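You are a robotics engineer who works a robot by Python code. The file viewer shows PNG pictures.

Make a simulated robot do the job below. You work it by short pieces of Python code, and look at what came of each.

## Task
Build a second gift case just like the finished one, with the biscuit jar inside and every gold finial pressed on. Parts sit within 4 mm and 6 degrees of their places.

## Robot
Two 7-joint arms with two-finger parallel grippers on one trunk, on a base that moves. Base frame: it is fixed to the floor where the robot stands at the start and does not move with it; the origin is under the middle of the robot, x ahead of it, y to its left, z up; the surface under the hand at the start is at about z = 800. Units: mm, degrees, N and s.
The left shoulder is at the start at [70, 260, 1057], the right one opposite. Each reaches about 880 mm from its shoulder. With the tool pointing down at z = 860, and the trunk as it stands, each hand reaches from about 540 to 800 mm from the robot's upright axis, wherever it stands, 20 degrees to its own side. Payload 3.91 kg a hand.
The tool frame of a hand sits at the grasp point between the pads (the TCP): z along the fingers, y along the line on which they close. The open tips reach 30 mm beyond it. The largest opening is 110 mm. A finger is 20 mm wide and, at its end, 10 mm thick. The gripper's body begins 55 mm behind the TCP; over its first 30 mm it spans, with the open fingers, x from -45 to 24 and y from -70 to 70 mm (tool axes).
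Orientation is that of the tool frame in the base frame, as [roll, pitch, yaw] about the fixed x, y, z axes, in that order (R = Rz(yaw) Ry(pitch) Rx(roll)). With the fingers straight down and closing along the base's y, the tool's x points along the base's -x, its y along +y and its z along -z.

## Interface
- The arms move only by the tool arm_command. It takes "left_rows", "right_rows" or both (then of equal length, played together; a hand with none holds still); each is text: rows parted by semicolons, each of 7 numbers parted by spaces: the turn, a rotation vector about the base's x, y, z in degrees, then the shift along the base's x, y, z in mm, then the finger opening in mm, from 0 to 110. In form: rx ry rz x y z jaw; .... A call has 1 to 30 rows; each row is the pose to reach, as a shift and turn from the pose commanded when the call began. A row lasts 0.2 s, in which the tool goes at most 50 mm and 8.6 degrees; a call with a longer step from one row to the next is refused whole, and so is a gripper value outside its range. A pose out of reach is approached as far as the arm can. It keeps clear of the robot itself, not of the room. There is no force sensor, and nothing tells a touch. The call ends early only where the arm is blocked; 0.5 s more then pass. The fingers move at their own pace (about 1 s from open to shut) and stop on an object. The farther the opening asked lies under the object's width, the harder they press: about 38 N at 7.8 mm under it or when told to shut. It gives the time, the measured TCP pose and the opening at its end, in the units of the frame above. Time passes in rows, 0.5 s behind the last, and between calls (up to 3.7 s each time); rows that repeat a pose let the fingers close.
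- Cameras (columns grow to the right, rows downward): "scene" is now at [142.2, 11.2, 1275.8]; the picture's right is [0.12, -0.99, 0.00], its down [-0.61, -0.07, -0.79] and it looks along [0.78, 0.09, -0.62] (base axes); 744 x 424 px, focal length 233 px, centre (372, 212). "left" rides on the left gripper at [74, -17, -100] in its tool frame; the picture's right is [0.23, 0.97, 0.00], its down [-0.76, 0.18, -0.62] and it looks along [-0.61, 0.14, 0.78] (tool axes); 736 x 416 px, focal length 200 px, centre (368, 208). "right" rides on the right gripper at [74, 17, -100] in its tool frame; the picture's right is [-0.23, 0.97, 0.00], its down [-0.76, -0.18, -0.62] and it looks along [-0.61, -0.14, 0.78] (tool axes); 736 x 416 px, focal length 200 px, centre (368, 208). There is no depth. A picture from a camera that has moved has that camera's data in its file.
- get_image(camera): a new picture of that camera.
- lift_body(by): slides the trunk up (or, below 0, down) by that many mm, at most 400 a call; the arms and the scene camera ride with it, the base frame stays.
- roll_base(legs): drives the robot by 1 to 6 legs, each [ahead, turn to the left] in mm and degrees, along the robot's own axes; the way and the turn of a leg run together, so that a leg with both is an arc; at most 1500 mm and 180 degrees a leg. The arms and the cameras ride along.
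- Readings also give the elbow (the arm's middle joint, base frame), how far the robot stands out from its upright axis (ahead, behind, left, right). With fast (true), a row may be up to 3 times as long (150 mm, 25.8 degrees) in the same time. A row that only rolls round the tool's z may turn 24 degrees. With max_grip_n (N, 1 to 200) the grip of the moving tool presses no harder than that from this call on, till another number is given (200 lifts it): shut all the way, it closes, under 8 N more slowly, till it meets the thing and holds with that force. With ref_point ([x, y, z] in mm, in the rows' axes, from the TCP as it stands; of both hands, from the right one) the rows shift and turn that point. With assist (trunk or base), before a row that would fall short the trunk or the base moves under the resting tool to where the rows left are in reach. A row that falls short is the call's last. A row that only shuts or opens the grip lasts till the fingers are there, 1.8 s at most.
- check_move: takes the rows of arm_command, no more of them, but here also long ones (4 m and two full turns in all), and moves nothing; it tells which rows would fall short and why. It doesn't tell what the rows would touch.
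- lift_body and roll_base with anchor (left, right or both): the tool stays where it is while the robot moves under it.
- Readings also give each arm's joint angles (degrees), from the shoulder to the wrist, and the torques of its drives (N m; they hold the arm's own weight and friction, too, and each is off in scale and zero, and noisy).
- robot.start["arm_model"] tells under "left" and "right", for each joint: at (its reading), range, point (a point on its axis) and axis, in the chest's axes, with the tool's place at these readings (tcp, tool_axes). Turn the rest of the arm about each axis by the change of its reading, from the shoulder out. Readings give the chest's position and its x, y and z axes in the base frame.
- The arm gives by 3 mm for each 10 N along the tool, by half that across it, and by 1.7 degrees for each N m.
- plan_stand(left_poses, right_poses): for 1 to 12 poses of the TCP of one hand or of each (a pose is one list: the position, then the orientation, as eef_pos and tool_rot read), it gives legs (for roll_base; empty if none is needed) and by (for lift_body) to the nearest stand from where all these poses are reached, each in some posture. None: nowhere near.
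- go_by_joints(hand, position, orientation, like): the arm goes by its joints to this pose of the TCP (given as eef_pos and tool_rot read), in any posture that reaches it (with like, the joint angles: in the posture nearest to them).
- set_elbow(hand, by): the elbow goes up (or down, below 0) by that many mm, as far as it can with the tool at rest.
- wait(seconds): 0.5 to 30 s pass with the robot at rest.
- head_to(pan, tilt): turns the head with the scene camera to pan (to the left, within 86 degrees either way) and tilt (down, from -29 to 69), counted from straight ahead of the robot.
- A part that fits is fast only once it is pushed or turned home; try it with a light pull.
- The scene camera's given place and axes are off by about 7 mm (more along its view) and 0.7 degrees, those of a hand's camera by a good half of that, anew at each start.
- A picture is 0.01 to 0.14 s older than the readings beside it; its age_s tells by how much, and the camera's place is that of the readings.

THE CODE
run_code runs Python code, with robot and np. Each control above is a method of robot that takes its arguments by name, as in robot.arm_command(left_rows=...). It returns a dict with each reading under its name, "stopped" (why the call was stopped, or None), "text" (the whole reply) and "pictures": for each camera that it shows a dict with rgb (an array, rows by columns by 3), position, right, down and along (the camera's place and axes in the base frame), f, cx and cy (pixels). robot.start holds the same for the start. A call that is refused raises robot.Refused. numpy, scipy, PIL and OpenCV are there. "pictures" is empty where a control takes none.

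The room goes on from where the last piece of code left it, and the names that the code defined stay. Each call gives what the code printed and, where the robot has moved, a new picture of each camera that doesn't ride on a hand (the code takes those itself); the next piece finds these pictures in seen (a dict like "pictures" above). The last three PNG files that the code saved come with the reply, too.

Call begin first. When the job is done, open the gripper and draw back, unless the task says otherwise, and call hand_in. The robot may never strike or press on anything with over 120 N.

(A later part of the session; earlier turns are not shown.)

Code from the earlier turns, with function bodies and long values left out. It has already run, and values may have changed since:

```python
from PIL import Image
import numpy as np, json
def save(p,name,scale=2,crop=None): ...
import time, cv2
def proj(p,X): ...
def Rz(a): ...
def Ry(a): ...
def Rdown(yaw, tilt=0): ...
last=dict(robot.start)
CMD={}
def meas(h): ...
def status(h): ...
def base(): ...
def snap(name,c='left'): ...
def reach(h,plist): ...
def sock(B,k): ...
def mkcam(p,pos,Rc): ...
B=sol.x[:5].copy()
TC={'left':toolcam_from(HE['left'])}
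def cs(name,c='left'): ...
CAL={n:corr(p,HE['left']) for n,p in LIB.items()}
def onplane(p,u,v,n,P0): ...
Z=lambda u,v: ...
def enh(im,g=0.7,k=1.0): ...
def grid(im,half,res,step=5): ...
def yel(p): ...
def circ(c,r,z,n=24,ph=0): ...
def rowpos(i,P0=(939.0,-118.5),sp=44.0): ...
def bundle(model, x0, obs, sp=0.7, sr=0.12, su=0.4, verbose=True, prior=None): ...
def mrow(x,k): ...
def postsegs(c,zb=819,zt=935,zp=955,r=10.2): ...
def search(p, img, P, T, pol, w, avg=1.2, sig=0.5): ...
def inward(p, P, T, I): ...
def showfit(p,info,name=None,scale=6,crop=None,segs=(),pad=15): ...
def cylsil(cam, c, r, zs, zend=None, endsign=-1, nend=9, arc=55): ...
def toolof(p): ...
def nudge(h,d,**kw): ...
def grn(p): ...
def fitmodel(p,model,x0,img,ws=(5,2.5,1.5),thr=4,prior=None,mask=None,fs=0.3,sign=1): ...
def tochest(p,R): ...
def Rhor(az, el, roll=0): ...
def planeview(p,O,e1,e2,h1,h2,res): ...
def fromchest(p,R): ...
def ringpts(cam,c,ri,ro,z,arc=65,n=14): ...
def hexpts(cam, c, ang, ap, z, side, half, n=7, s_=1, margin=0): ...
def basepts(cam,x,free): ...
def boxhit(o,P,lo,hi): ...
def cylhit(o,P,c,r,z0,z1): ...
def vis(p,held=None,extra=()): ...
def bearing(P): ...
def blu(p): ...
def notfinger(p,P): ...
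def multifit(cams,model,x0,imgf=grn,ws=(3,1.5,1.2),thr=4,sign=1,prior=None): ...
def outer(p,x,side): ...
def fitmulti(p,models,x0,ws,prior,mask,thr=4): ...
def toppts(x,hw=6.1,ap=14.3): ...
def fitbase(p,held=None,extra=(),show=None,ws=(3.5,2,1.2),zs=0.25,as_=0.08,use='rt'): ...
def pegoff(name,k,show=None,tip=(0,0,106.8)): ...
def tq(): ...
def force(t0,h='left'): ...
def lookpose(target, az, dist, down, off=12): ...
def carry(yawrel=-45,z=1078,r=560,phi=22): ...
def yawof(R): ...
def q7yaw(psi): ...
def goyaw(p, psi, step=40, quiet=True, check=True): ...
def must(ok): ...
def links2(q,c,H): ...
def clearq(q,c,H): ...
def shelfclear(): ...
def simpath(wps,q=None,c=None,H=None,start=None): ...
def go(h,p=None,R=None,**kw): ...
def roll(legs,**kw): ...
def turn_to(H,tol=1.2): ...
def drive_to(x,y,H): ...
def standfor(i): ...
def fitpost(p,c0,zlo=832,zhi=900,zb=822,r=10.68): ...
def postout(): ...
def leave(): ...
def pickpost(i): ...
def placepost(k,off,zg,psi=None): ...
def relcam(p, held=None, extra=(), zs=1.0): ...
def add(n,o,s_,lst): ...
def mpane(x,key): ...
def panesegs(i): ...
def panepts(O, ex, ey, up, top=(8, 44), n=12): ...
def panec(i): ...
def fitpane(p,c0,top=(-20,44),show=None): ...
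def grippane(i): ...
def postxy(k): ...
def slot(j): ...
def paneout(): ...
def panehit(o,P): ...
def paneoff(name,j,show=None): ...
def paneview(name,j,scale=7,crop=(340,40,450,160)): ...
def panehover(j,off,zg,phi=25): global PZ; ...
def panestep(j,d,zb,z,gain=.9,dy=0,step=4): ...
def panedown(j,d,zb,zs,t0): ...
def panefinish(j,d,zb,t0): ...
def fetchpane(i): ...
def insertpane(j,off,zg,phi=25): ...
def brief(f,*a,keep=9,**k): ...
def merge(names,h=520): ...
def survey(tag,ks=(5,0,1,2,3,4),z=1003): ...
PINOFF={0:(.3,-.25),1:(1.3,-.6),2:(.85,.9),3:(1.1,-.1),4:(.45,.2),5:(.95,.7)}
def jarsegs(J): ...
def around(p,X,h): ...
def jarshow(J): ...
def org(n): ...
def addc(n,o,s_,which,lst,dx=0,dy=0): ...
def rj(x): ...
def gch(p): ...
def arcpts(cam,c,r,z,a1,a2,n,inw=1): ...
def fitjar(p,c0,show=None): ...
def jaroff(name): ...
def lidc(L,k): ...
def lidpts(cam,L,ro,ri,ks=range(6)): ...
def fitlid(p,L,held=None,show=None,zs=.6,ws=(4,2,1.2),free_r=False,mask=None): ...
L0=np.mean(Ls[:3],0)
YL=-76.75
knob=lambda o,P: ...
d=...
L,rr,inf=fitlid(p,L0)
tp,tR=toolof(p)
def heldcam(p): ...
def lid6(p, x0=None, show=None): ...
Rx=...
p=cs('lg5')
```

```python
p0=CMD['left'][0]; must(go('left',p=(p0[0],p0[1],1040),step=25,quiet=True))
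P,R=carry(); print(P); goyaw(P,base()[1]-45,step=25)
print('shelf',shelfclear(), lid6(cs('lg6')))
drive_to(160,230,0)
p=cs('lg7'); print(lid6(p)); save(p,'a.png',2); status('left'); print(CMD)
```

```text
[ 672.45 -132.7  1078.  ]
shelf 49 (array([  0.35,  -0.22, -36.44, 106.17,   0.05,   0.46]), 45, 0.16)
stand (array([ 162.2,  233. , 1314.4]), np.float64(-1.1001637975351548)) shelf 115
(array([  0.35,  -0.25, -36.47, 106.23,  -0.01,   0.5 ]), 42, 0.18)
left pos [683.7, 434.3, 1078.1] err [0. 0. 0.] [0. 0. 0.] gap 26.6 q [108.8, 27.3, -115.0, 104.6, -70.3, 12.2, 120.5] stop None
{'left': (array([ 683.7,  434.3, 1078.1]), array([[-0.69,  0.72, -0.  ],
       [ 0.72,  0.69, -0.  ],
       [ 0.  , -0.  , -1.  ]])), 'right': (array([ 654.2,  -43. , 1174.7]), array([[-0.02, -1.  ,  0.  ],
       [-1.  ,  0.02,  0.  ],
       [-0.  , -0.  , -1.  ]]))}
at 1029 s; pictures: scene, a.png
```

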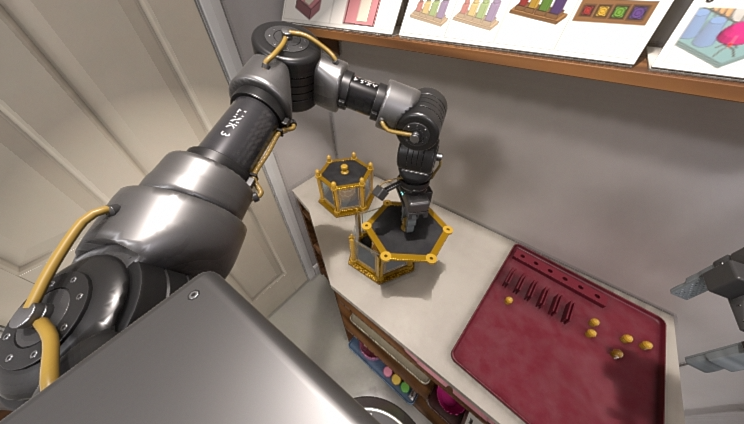

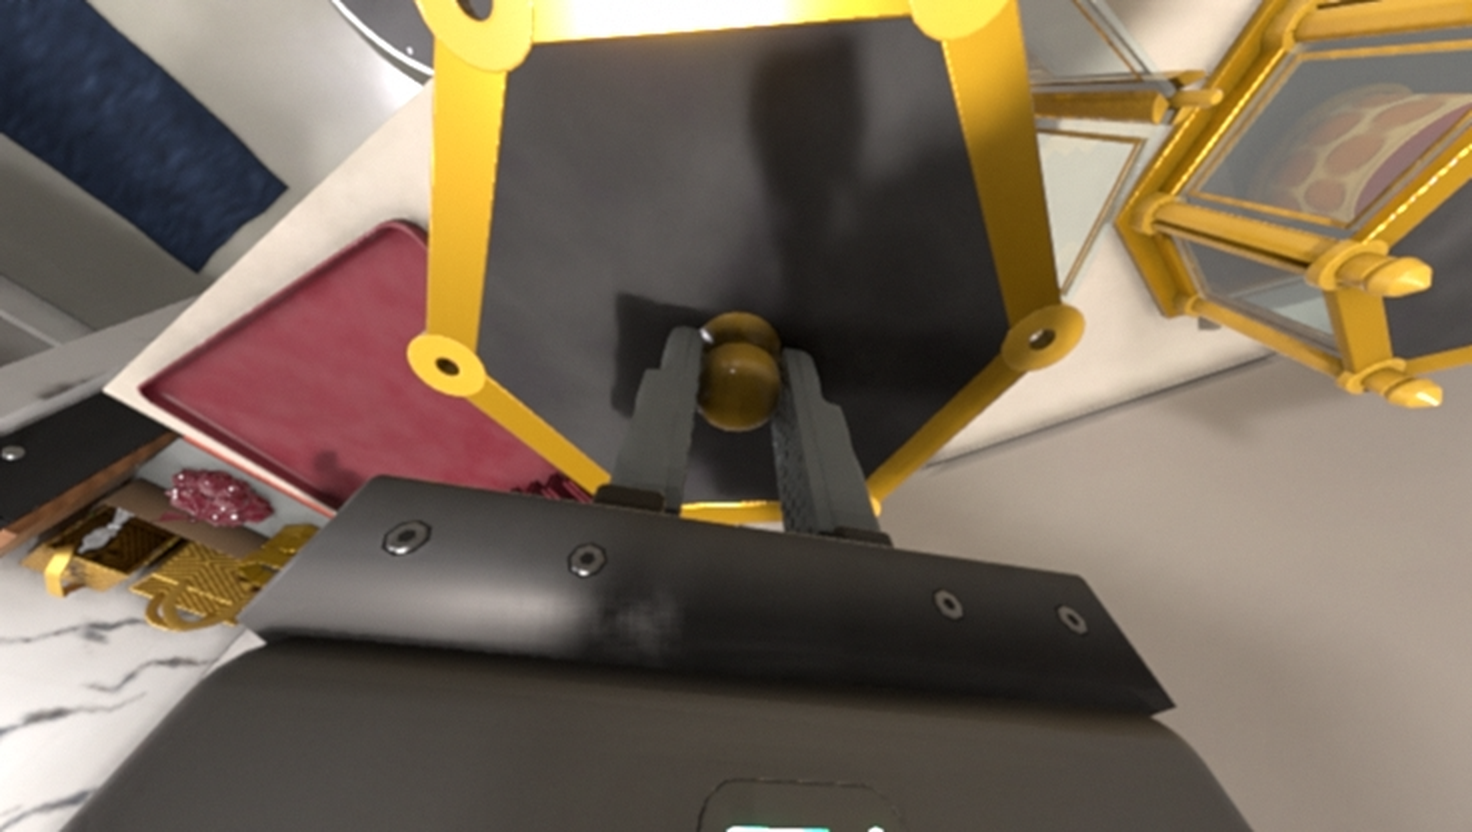

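```python
PIN=[]
for k in range(6):
    a=np.radians(B[3]+60*k); e=np.array([np.cos(a),np.sin(a)]); t=np.array([-e[1],e[0]])
    PIN.append(sock(B,k)[:2]+e*PINOFF[k][0]+t*PINOFF[k][1])
PIN=np.array(PIN); PC=PIN.mean(0); print(PC,PC-B[:2])
YP=(B[3]+0.07+60)-106.25; print(YP)
LOFF=np.array([0.3,-0.3,0])
TP=np.r_[PC,0]-Rz(YP)@LOFF
print(reach('left',[(TP+[0,0,1078],Rdown(YP)),(TP+[0,0,980],Rdown(YP))]))
goyaw(TP+[0,0,1070],YP,step=25)
must(go('left',TP+[0,0,1020],step=15,hold=3))
def est(name):
    p=cs(name); tp,tR=toolof(p); mp,mR=meas('left')
    return p,(tp+mp)/2,(yawof(tR)+yawof(mR))/2,tp,mp
p,pe,ye,tp,mp=est('lp1'); print(tp-TP,mp-TP,ye-YP,lid6(p),'shelf',shelfclear()); save(p,'a.png',2)
```

```text
[724.67 530.07] [ 0.03 -0.02]
-79.33760091971786
(True, 'every row is in reach')
left pos [726.7, 528.9, 1019.3] err [ 1.8  -1.52 -0.7 ] [-0.02  0.1   0.24] gap 26.6 q [104.7, 33.6, -124.3, 92.1, -63.6, 11.3, 69.5] stop None
[   0.33   -0.87 1020.12] [   1.8    -1.52 1019.3 ] 0.20690152555471286 (array([  0.41,  -0.45, -36.67, 106.21,   0.16,   0.55]), 31, 0.17) shelf 101
at 1032 s; pictures: scene, a.png
```

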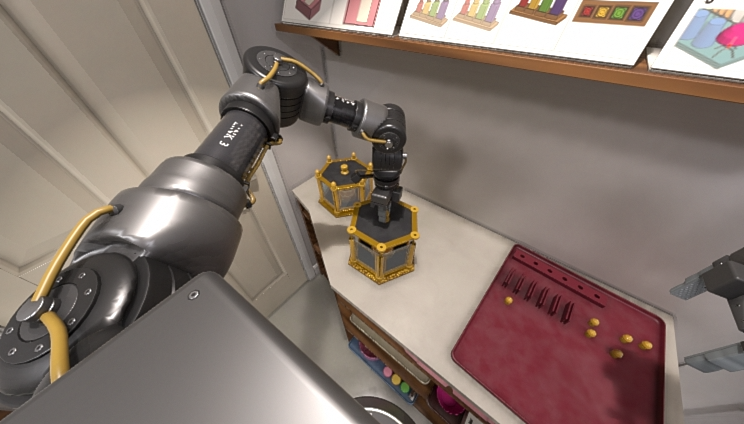

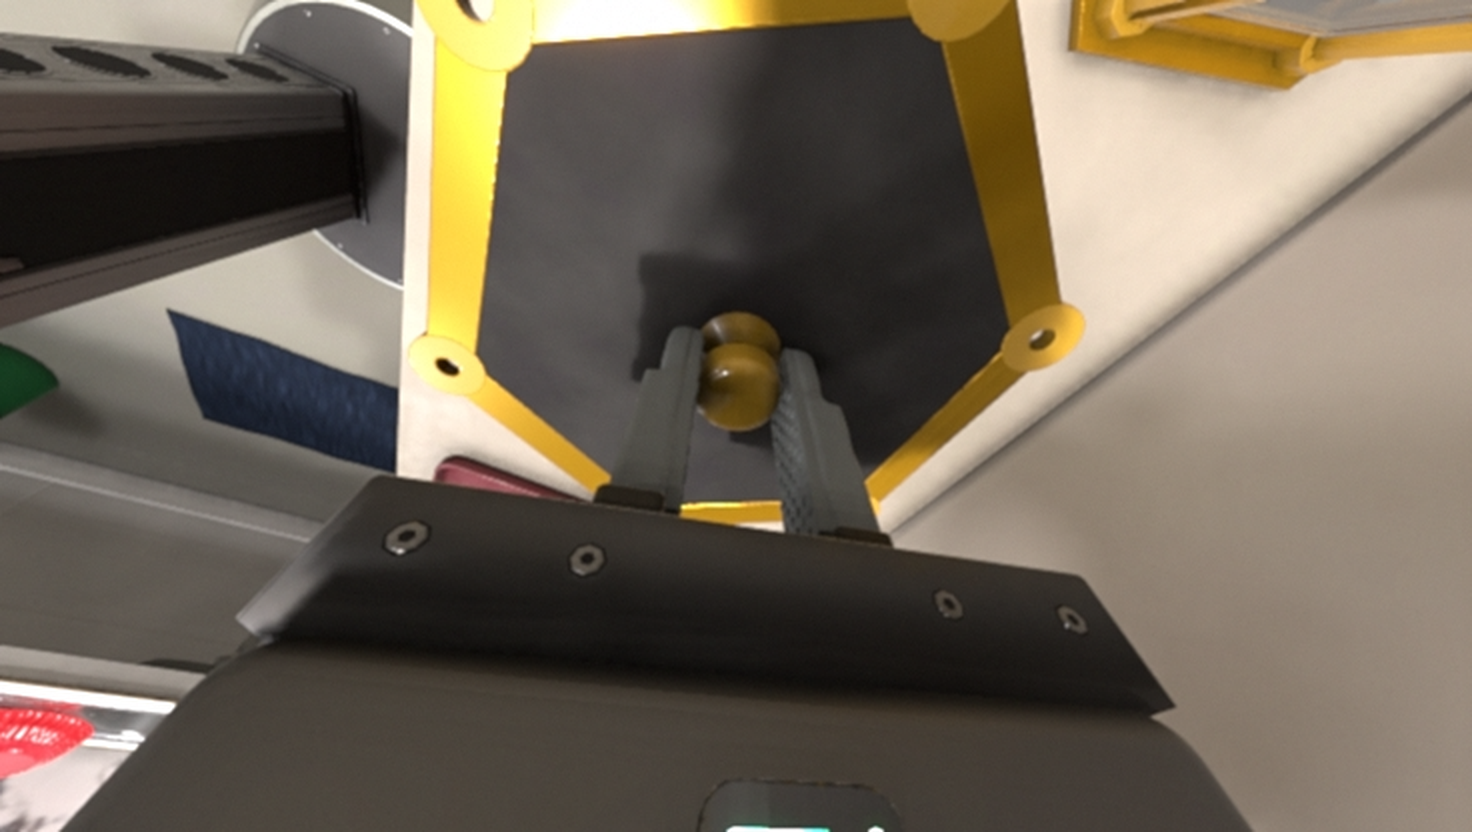

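```python
def obspose(bearing,dist,z=968,off=10):
    R=Rhor(bearing-off,0,90); cam=np.r_[PC-dist*np.array([np.cos(np.radians(bearing)),np.sin(np.radians(bearing))]),z]
    return cam-R@np.array([74,17,-100.]),R
for b in (50,57,65,75,87,95):
    P,R=obspose(b,290); tip=P+R[:,2]*30
    print(b,P,np.linalg.norm(tip[:2]-PC),reach('right',[(np.array([620,100,1100.]),Rhor(75,0,90)),(P,R)]))
print(last['right_elbow'] if 'right_elbow' in last else list(last))
```

```text
50 [567.29 428.88 985.  ] 157.38016278240033 (True, 'every row is in reach')
57 [580.8  410.46 985.  ] 157.3801627824005 (True, 'every row is in reach')
65 [598.85 391.6  985.  ] 157.38016278240048 (True, 'every row is in reach')
75 [624.8  371.85 985.  ] 157.38016278240048 (True, 'every row is in reach')
87 [659.88 354.55 985.  ] 157.38016278240042 (True, 'every row is in reach')
95 [684.94 347.24 985.  ] 157.38016278240045 (True, 'every row is in reach')
[499.3, -223.7, 1495.7]
at 1032 s; pictures: scene
```

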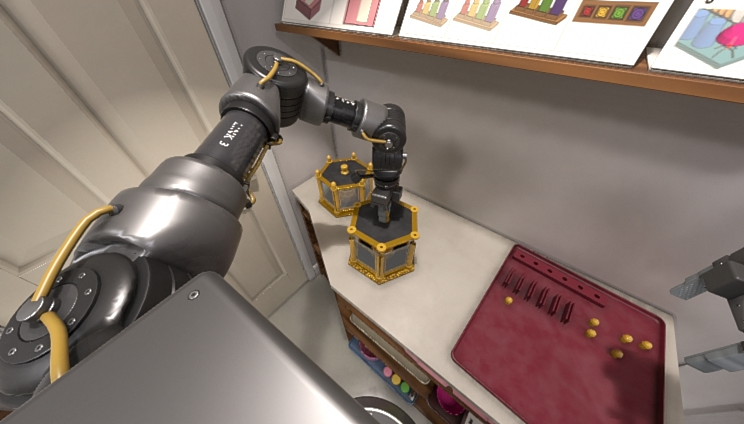

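```python
must(go('right',(620,100,1100),Rhor(75,0,90)))
P,R=obspose(87,302); must(go('right',P-R[:,2]*70+[0,0,20],R,quiet=True)); print(last['right_elbow'])
must(go('right',P,R,step=20,hold=2)); print(last['right_elbow'])
r1=snap('ro1','right'); save(r1,'a.png',2)
uv=proj(r1,np.r_[PC,965]); save(r1,'b.png',6,(int(uv[0]-100),int(max(0,uv[1]-110)),int(uv[0]+100),int(uv[1]+110)))
```

```text
right pos [621.2, 101.0, 1099.4] err [ 1.2  1.  -0.6] [-0.08 -0.29 -0.  ] gap 109.9 q [71.0, 55.9, -111.3, 118.2, 20.7, 16.9, -27.9] stop None
[518.6, -177.1, 1127.1]
right pos [658.4, 342.5, 984.0] err [-0.85 -0.06 -1.  ] [ 0.07  0.29 -0.2 ] gap 109.9 q [56.7, 16.1, -106.5, 86.0, 23.4, 9.6, -30.2] stop None
[530.1, -115.5, 1103.7]
at 1039 s; pictures: scene, a.png, b.png
```

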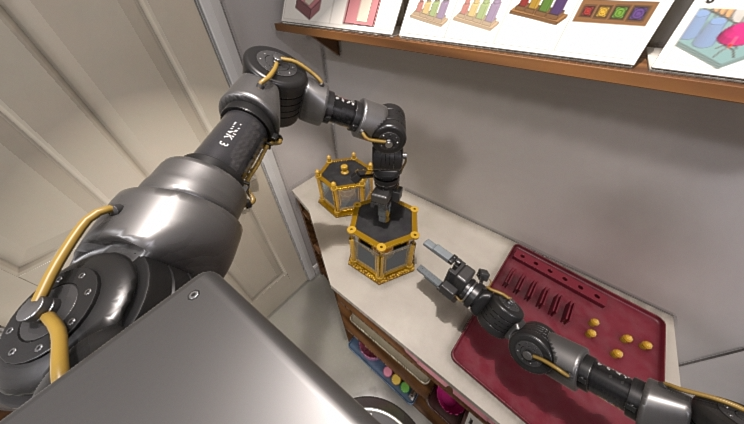

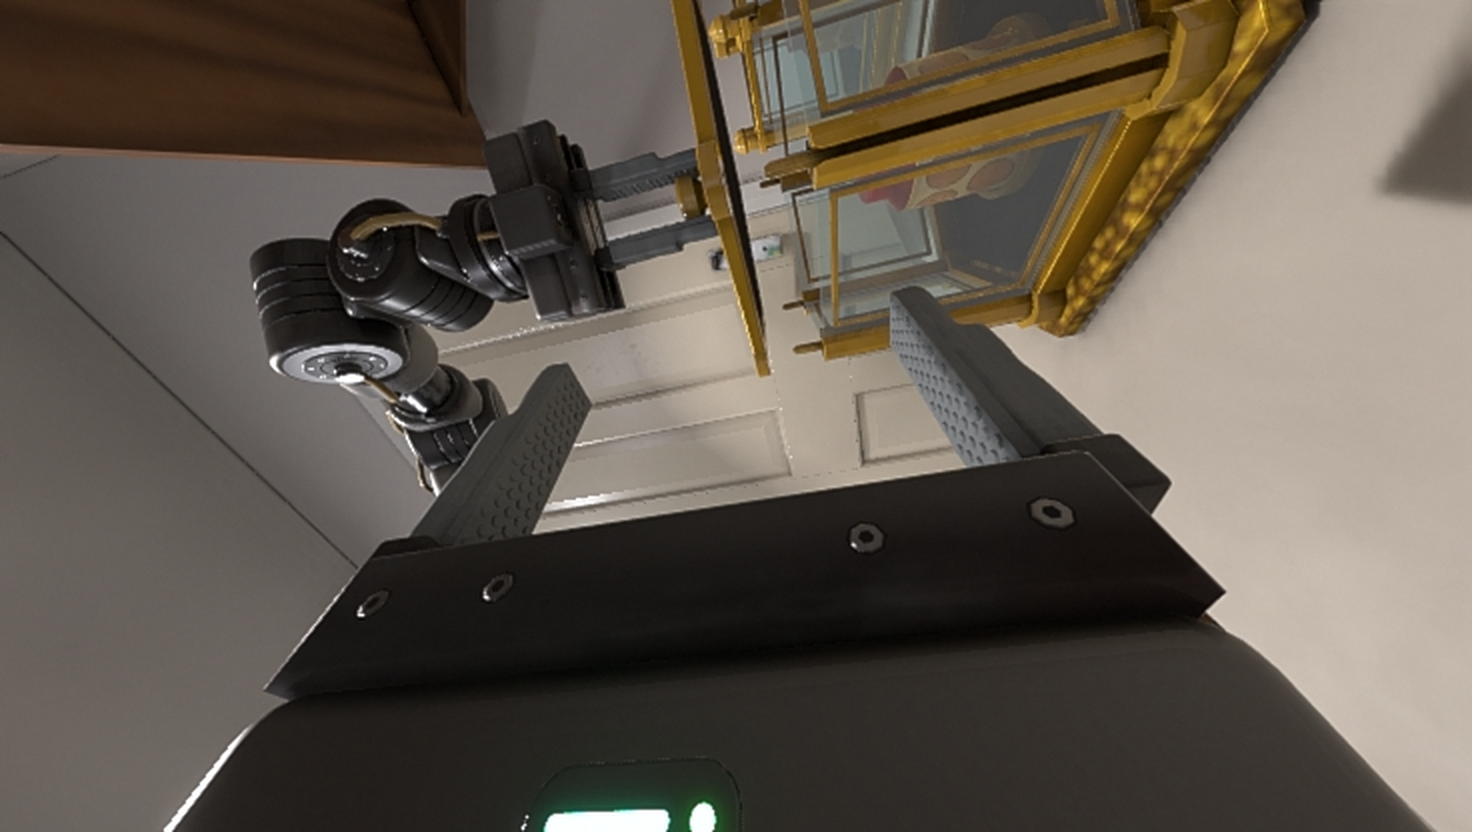

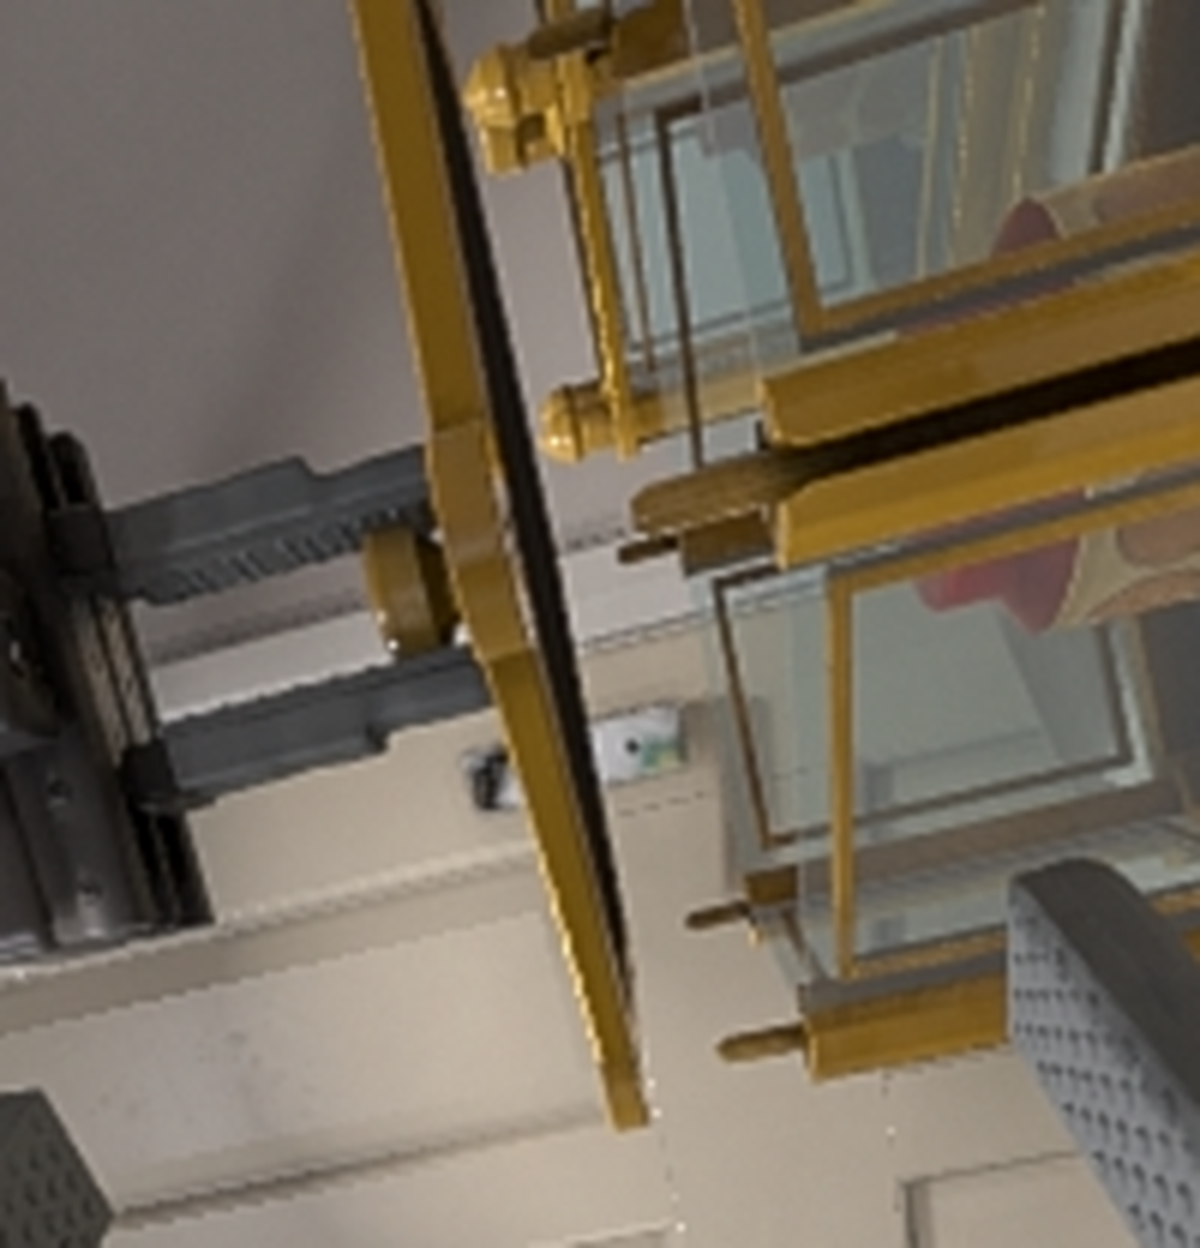

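```python
P,R=obspose(90,318,z=955,off=18); print(np.linalg.norm((P+R[:,2]*30)[:2]-PC))
must(go('right',P,R,step=20,hold=2))
must(go('left',CMD['left'][0]+[-0.8,0.9,-10],Rdown(YP-0.15),step=5,hold=3))
p,pe,ye,tp,mp=est('lp2'); print(tp-TP,mp-TP,ye-YP,lid6(p))
def levelview(r,bearing,c=None,half=(140,45),res=5,z=960):
    c=PC if c is None else c
    e=np.array([np.sin(np.radians(bearing)),-np.cos(np.radians(bearing)),0])
    u=(np.arange(int(2*half[0]*res))+.5)/res-half[0]; v=half[1]-(np.arange(int(2*half[1]*res))+.5)/res
    U,V=np.meshgrid(u,v); X=np.r_[c[:2],z]+U[...,None]*e+V[...,None]*np.array([0,0,1.])
    uv=(proj(r,X)-.5).astype(np.float32); return cv2.remap(r['rgb'],uv[...,0],uv[...,1],cv2.INTER_CUBIC)
r2=snap('ro2','right'); Image.fromarray(enh(levelview(r2,90,half=(155,50)))).save('b.png'); save(r2,'a.png',2)
```

```text
174.13521013699147
right pos [685.5, 331.8, 972.4] err [0.31 1.76 0.4 ] [0.16 0.16 0.3 ] gap 109.9 q [55.7, 15.7, -106.4, 81.7, 26.1, 9.3, -29.0] stop None
left pos [727.5, 529.6, 1010.3] err [ 3.4  -1.72  0.3 ] [-0.02  0.1  -0.11] gap 26.6 q [103.6, 33.7, -124.5, 91.8, -62.9, 10.6, 68.7] stop None
[   0.34    0.55 1010.71] [   2.6    -0.82 1010.3 ] -0.3196422519680766 (array([  0.43,  -0.35, -36.64, 106.25,   0.11,   0.61]), 32, 0.19)
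at 1041 s; pictures: scene, b.png, a.png
```

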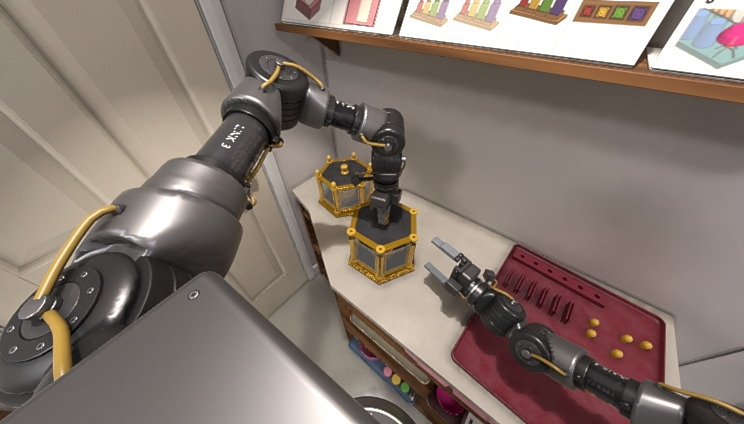

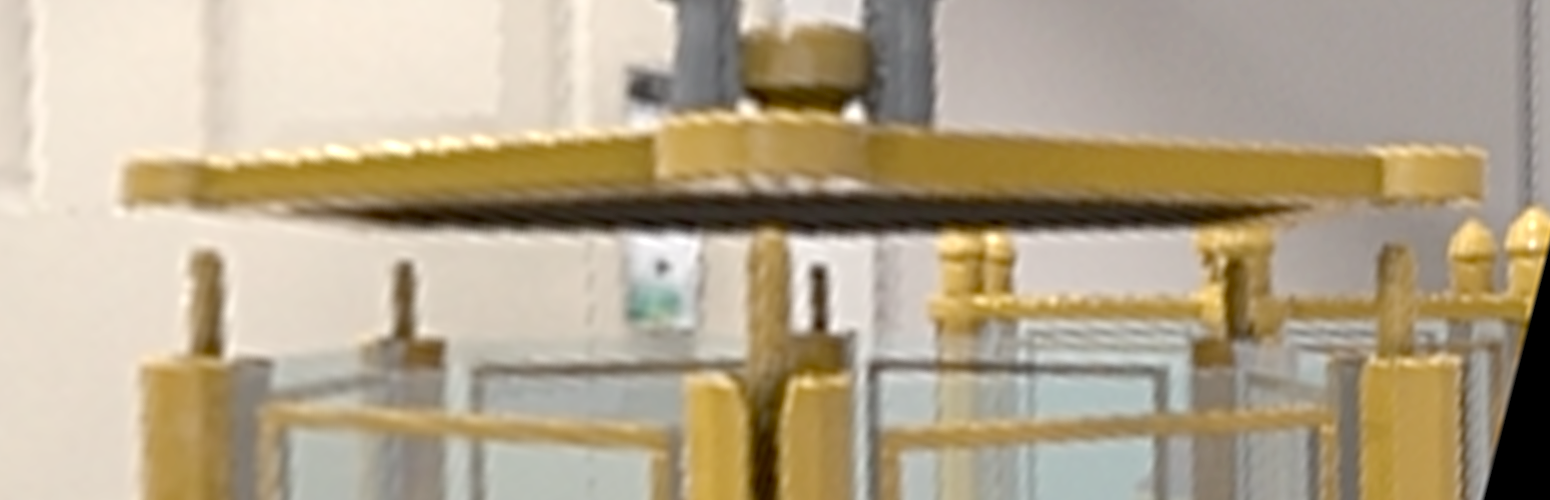

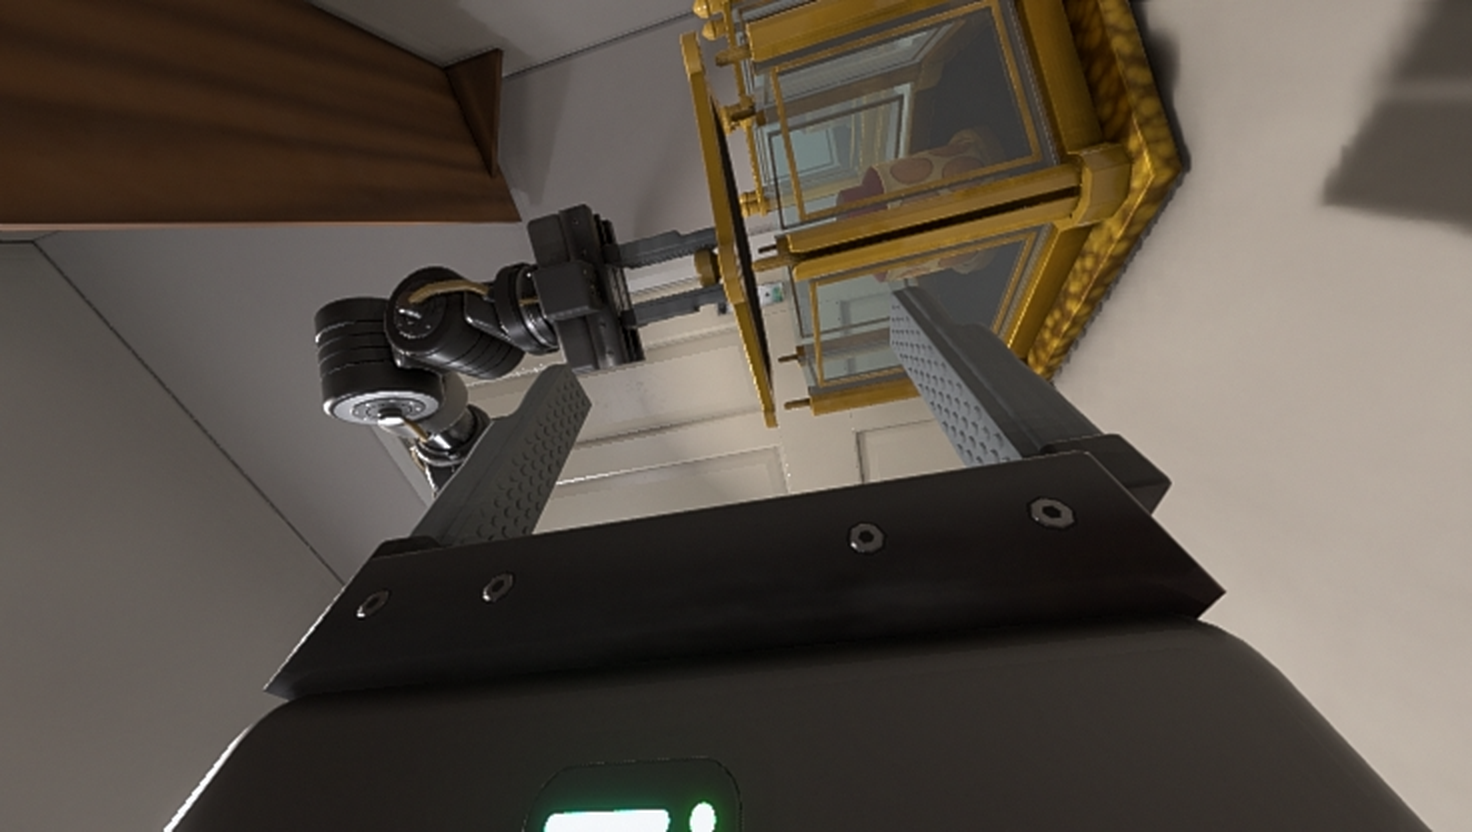

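```python
def lidworld(p,x):
    tp,tR=toolof(p); Rl=tR@Rdown(0).T; c=tp+Rl@(x[:3]+[0,0,-7]); Rr=Rl@Ry(x[5])@Rx(x[4])@Rz(x[3])
    return c,(np.degrees(np.arctan2(Rr[1,0],Rr[0,0]))-(B[3]+.07)+30)%60-30,Rr[:,2]
XL=np.array([0.42,-0.38,-36.6,106.24,0.1,0.55])
def lidshow(name,bearing=90):
    p=cs(name); x,n,mad=lid6(p,XL); c,da,nz=lidworld(p,XL); mp,mR=meas('left')
    print(name,'lid-case',c[:2]-PC,'under z',round(c[2],1),'dang',round(da,2),'normal(deg)',np.degrees(nz[:2]),'reading-pic',mp-toolof(p)[0],'in hand',x,n)
    r=snap(name+'r','right'); return p,enh(levelview(r,bearing,half=(155,42)))
must(go('left',CMD['left'][0]+[-0.3,0.2,-4],Rdown(YP+0.05,0.55),step=5,hold=3))
p,v1=lidshow('lp3'); Image.fromarray(v1).save('b.png')
```

```text
left pos [725.6, 531.5, 1004.9] err [ 1.8  -0.02 -1.1 ] [0.13 0.13 0.19] gap 26.6 q [103.0, 34.1, -124.3, 92.0, -62.3, 10.0, 69.1] stop None
lp3 lid-case [0.38 1.59] under z 961.0 dang 0.31 normal(deg) [-0.09 -0.18] reading-pic [ 0.34 -0.93  0.26] in hand [  0.4   -0.37 -36.63 106.24   0.15   0.54] 32
at 1042 s; pictures: scene, b.png
```

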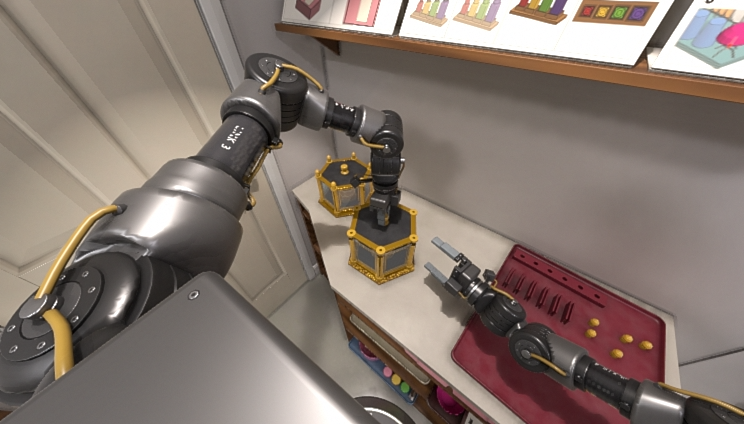

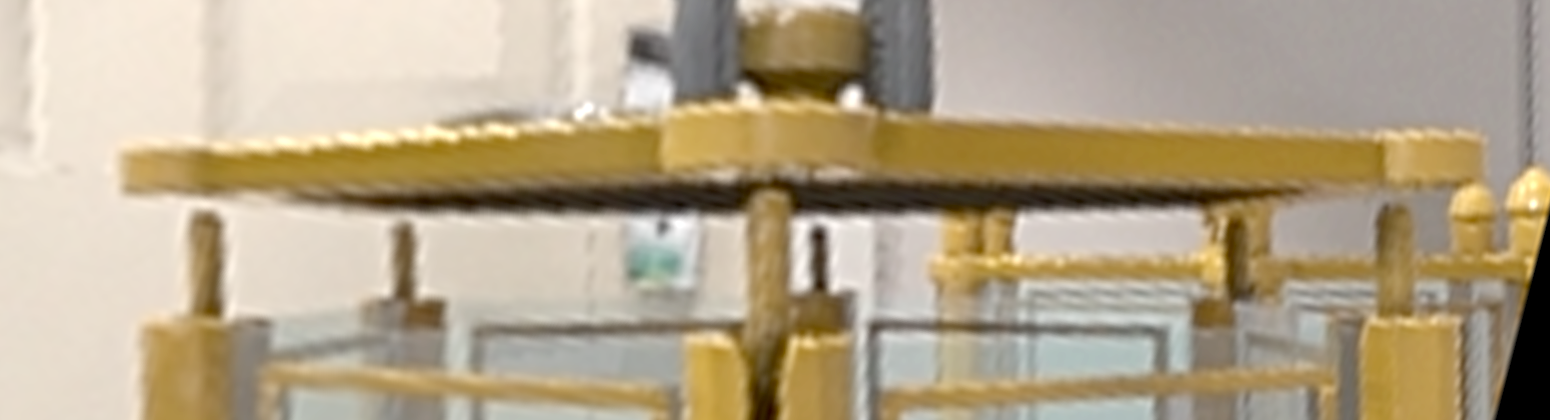

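```python
t0=tq()
must(go('left',CMD['left'][0]+[-0.1,-0.9,-1.5],Rdown(YP-0.05,0.55),hold=2))
p,v1=lidshow('lp4'); print(force(t0))
must(go('left',CMD['left'][0]+[0,0,-5],step=1.3,hold=2))
p,v2=lidshow('lp5'); print(force(t0)); Image.fromarray(np.vstack([v1,v2])).save('b.png'); save(p,'a.png',2)
```

```text
left pos [724.4, 530.5, 1004.4] err [ 0.7  -0.12 -0.1 ] [ 0.13  0.13 -0.21] gap 26.6 q [102.8, 34.1, -124.3, 92.2, -62.1, 9.7, 68.8] stop None
lp4 lid-case [-1.12 -0.35] under z 960.5 dang -0.18 normal(deg) [-0.1  -0.19] reading-pic [0.63 0.02 0.27] in hand [  0.4   -0.39 -36.61 106.26   0.16   0.54] 32
[0.01 0.01 0.49]
left pos [724.4, 531.7, 998.0] err [ 0.7   1.08 -1.5 ] [ 0.03  0.11 -0.21] gap 26.6 q [102.3, 34.2, -124.4, 92.0, -61.9, 9.3, 68.6] stop None
lp5 lid-case [-1.58  1.28] under z 957.2 dang -0.31 normal(deg) [-0.02 -0.07] reading-pic [ 1.03 -0.5  -2.83] in hand [  0.4   -0.35 -36.65 106.28   0.11   0.54] 33
[ 0.55 -0.11 -0.11]
at 1044 s; pictures: scene, b.png, a.png
```

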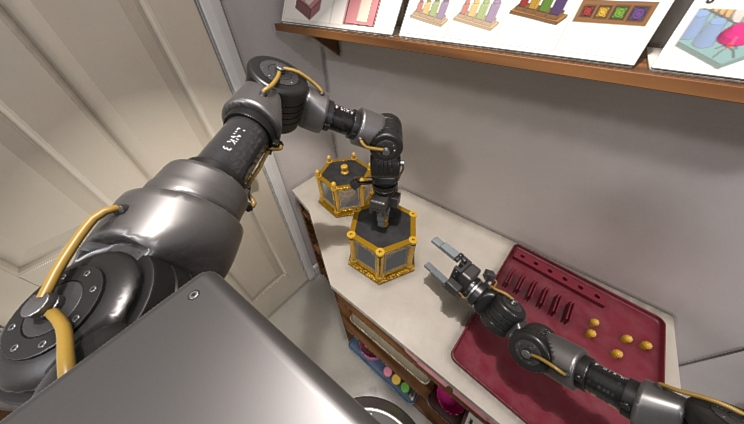

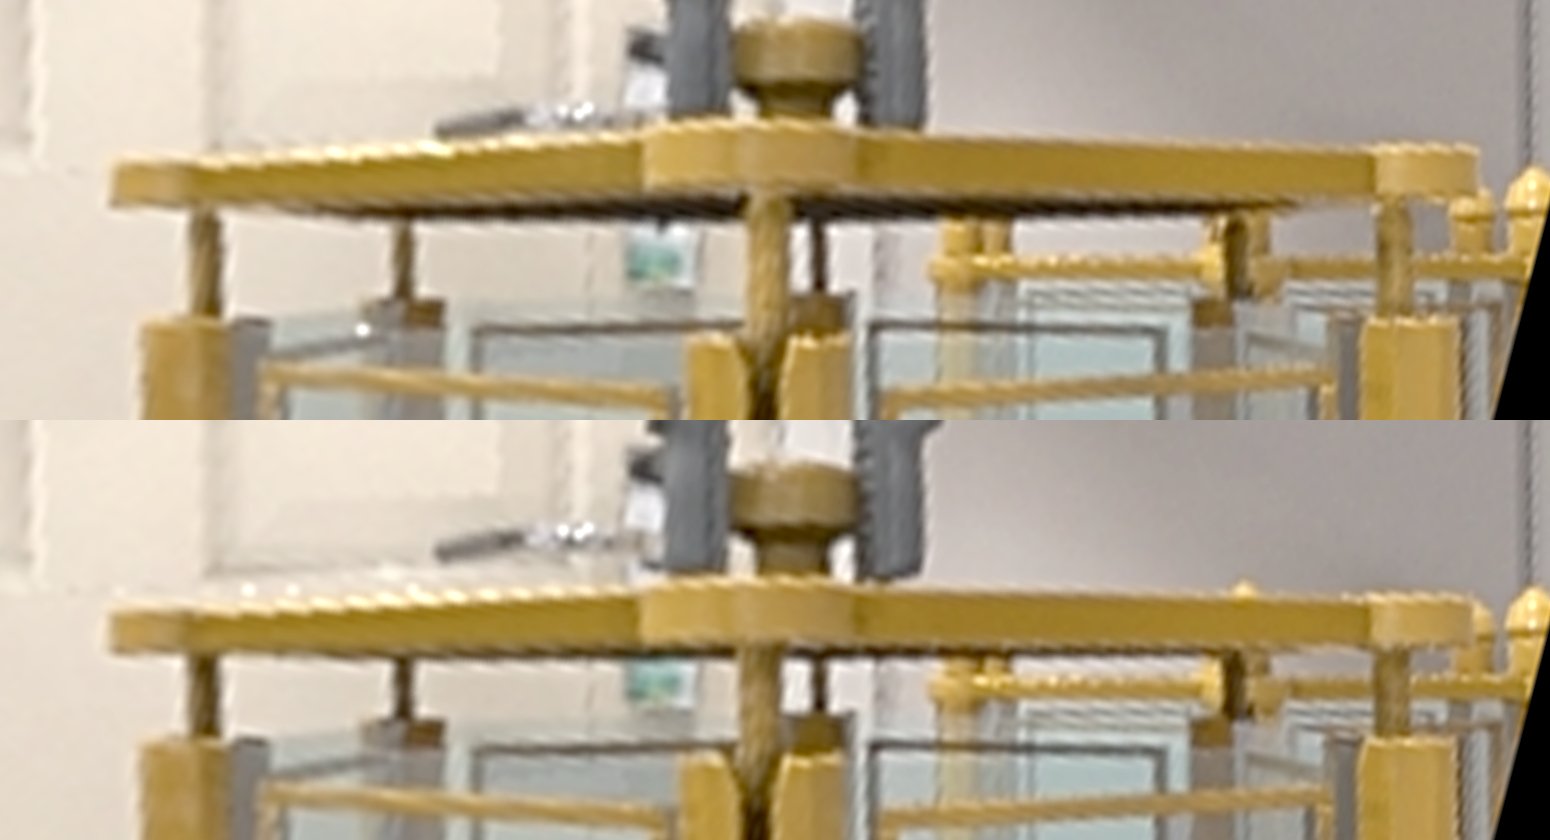

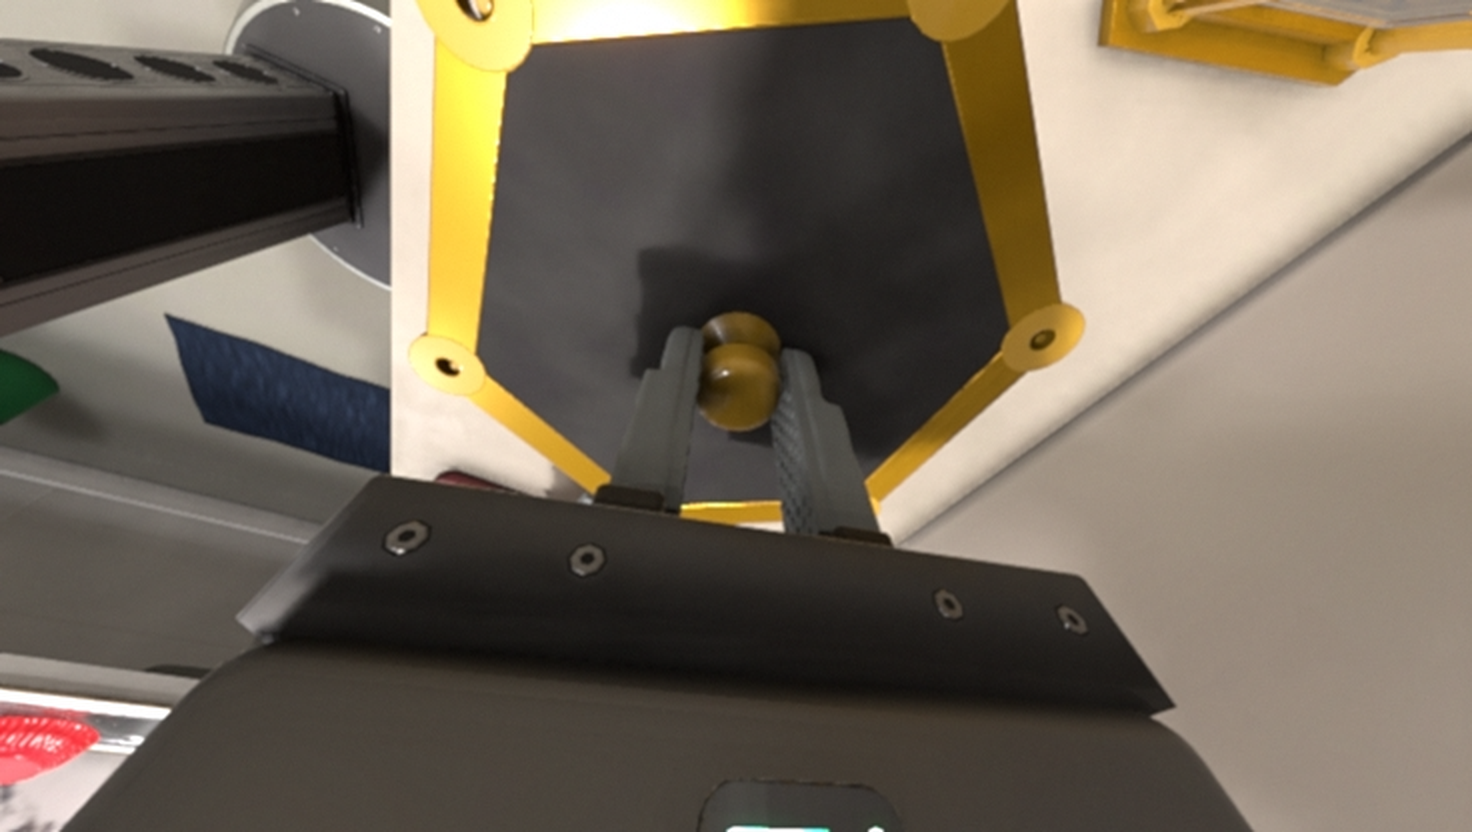

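```python
must(go('left',CMD['left'][0]+[1.1,-0.2,-7],Rdown(YP+0.05,0.55),step=2,hold=2))
p,v1=lidshow('lp6'); print(force(t0))
must(go('left',CMD['left'][0]+[0,0,-6],step=2,hold=2))
p,v2=lidshow('lp7'); print(force(t0)); Image.fromarray(np.vstack([v1,v2])).save('b.png'); save(p,'a.png',2)
```

```text
left pos [725.6, 529.6, 991.9] err [ 0.8  -0.82 -0.6 ] [ 0.03  0.11 -0.31] gap 26.6 q [102.8, 33.4, -126.1, 91.6, -60.4, 10.0, 68.9] stop None
lp6 lid-case [ 1.14 -0.34] under z 951.7 dang -0.37 normal(deg) [-0.09 -0.08] reading-pic [-0.43 -0.97 -3.37] in hand [  0.47  -0.27 -36.57 106.21  -0.16   0.59] 35
[ 0.21  0.5  -1.36]
left pos [726.1, 529.7, 985.7] err [ 1.3  -0.72 -0.8 ] [ 0.13  0.13 -0.31] gap 26.6 q [101.9, 33.3, -126.1, 91.0, -59.9, 9.6, 68.6] stop None
lp7 lid-case [ 2.05 -0.01] under z 942.9 dang -0.19 normal(deg) [-0.01 -0.17] reading-pic [-0.9  -1.13 -0.81] in hand [  0.48  -0.35 -36.68 106.22  -0.24   0.85] 33
[0.13 0.22 0.03]
at 1046 s; pictures: scene, b.png, a.png
```

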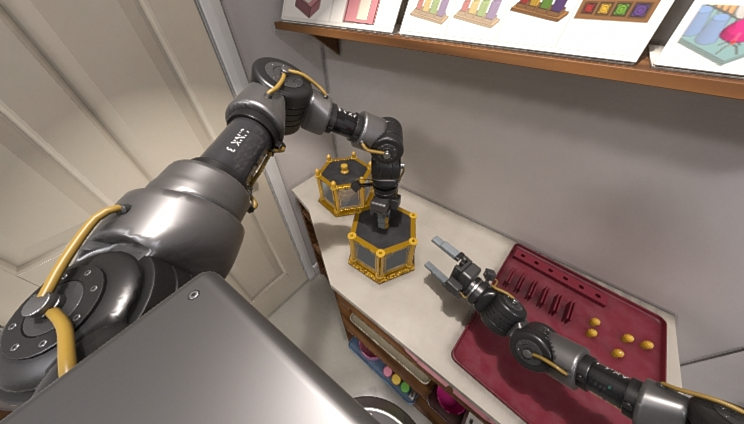

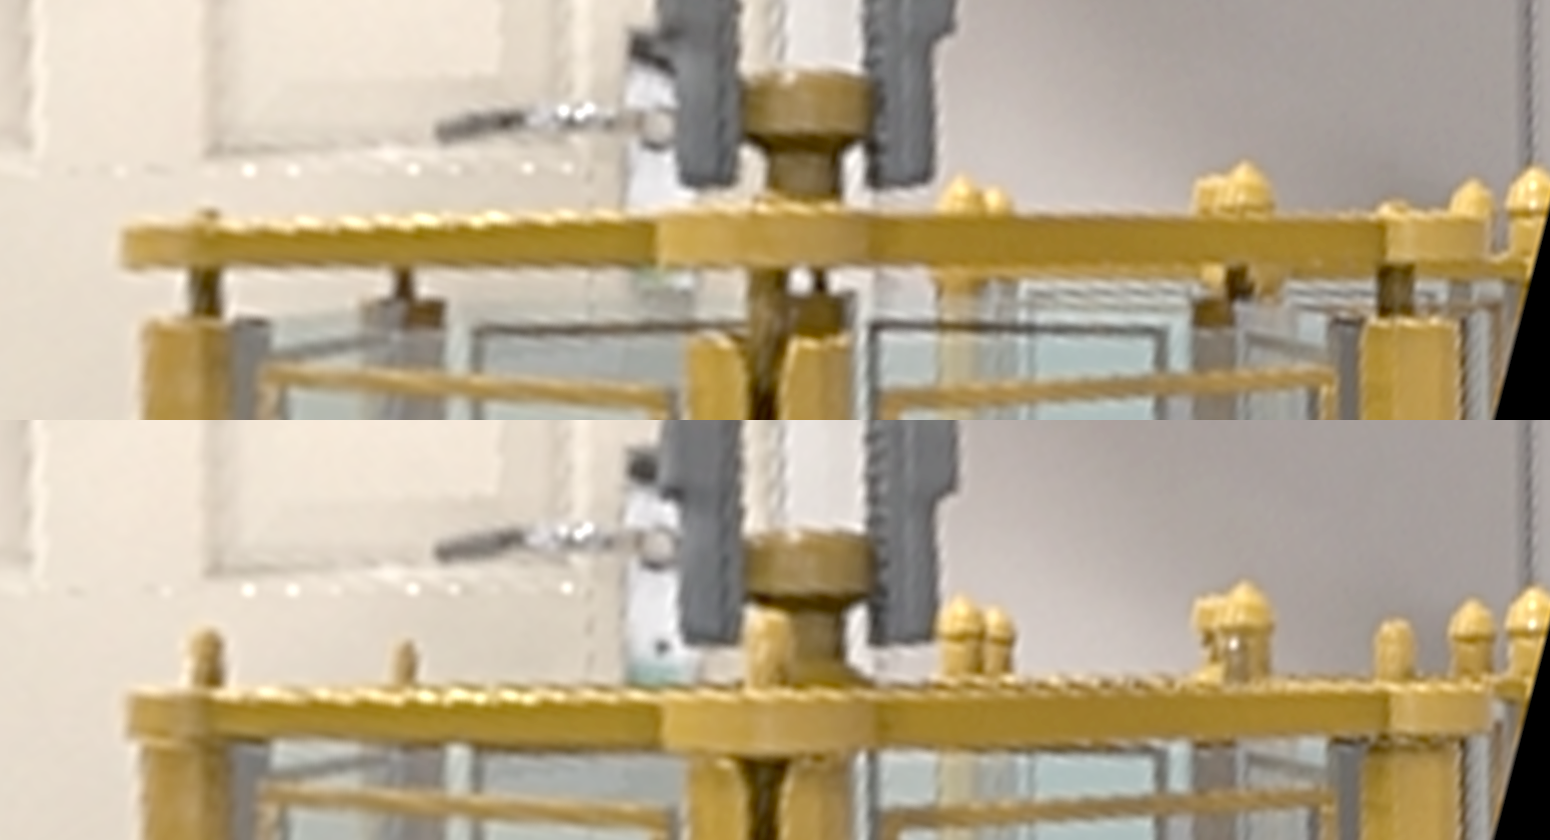

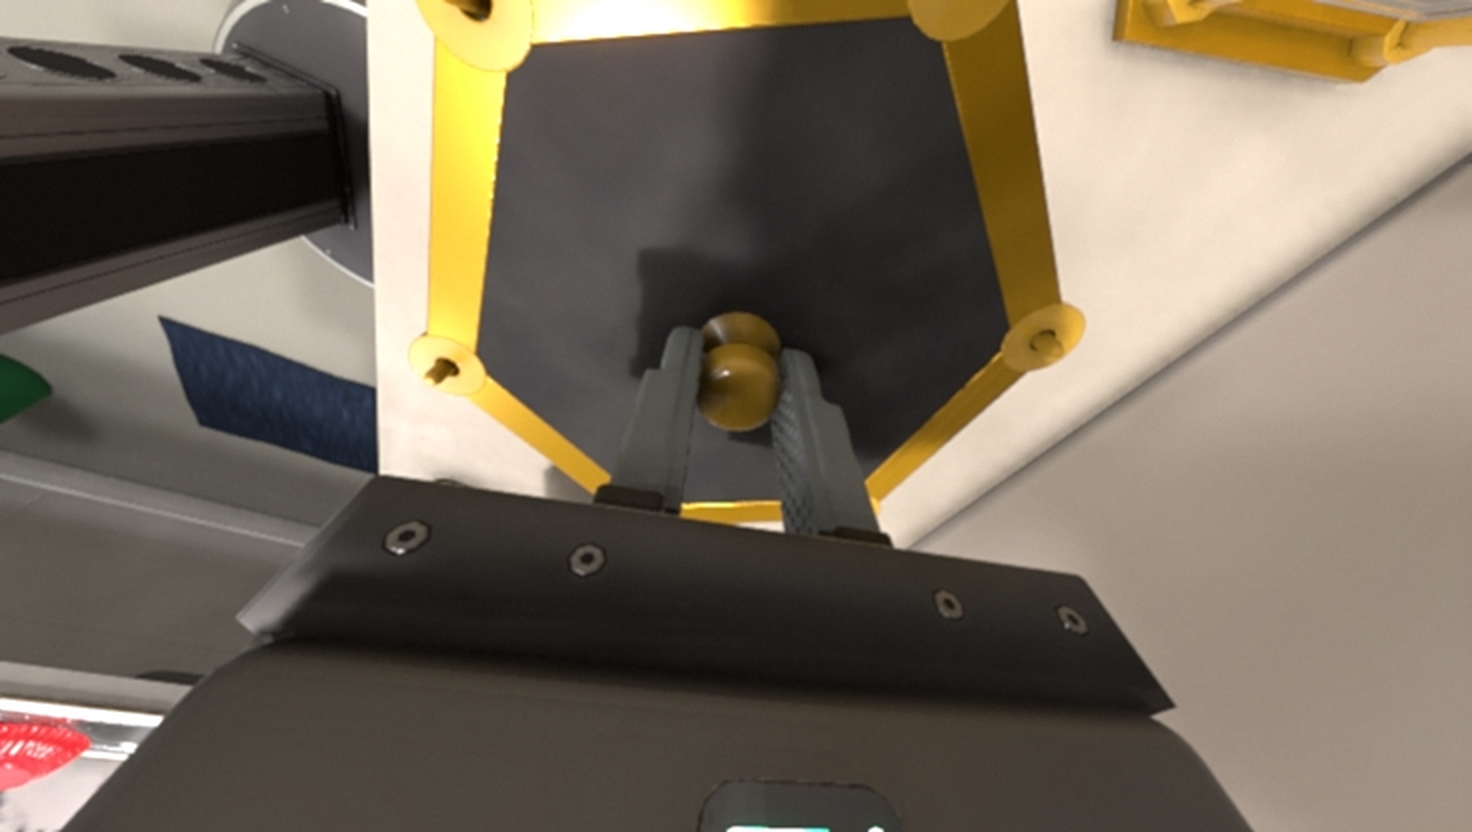

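```python
must(go('left',CMD['left'][0]+[-0.6,0,-3],step=1.5,hold=2))
p,v1=lidshow('lp8'); print(force(t0))
must(go('left',CMD['left'][0]+[0,0,1.5],hold=1,quiet=True))
must(go('left',jaw=55,hold=2))
must(nudge('left',[0,0,60],step=15,hold=2))
p=cs('ld1'); r=snap('ld1r','right'); v2=enh(levelview(r,90,half=(155,42)))
Image.fromarray(np.vstack([v1,v2])).save('b.png'); save(p,'a.png',2)
```

```text
left pos [725.2, 528.1, 985.6] err [ 1.   -2.32  2.1 ] [ 0.11  0.22 -0.31] gap 26.6 q [101.8, 33.1, -126.0, 91.0, -60.0, 9.6, 68.8] stop None
lp8 lid-case [ 0.14 -1.18] under z 942.4 dang -0.18 normal(deg) [-0.  -0.1] reading-pic [ 0.1  -1.62 -0.39] in hand [  0.21  -0.34 -36.47 106.3   -0.01   0.45] 32
[ 0.97 -0.27 -4.5 ]
left pos [724.7, 529.3, 984.9] err [ 0.5  -1.12 -0.1 ] [ 0.15  0.03 -0.01] gap 54.8 q [101.6, 33.2, -125.9, 91.0, -60.0, 9.5, 69.0] stop None
left pos [724.8, 530.6, 1045.1] err [0.6  0.18 0.1 ] [ 0.15  0.03 -0.01] gap 54.8 q [108.2, 34.2, -124.6, 93.9, -64.5, 13.5, 70.1] stop None
at 1050 s; pictures: scene, b.png, a.png
```

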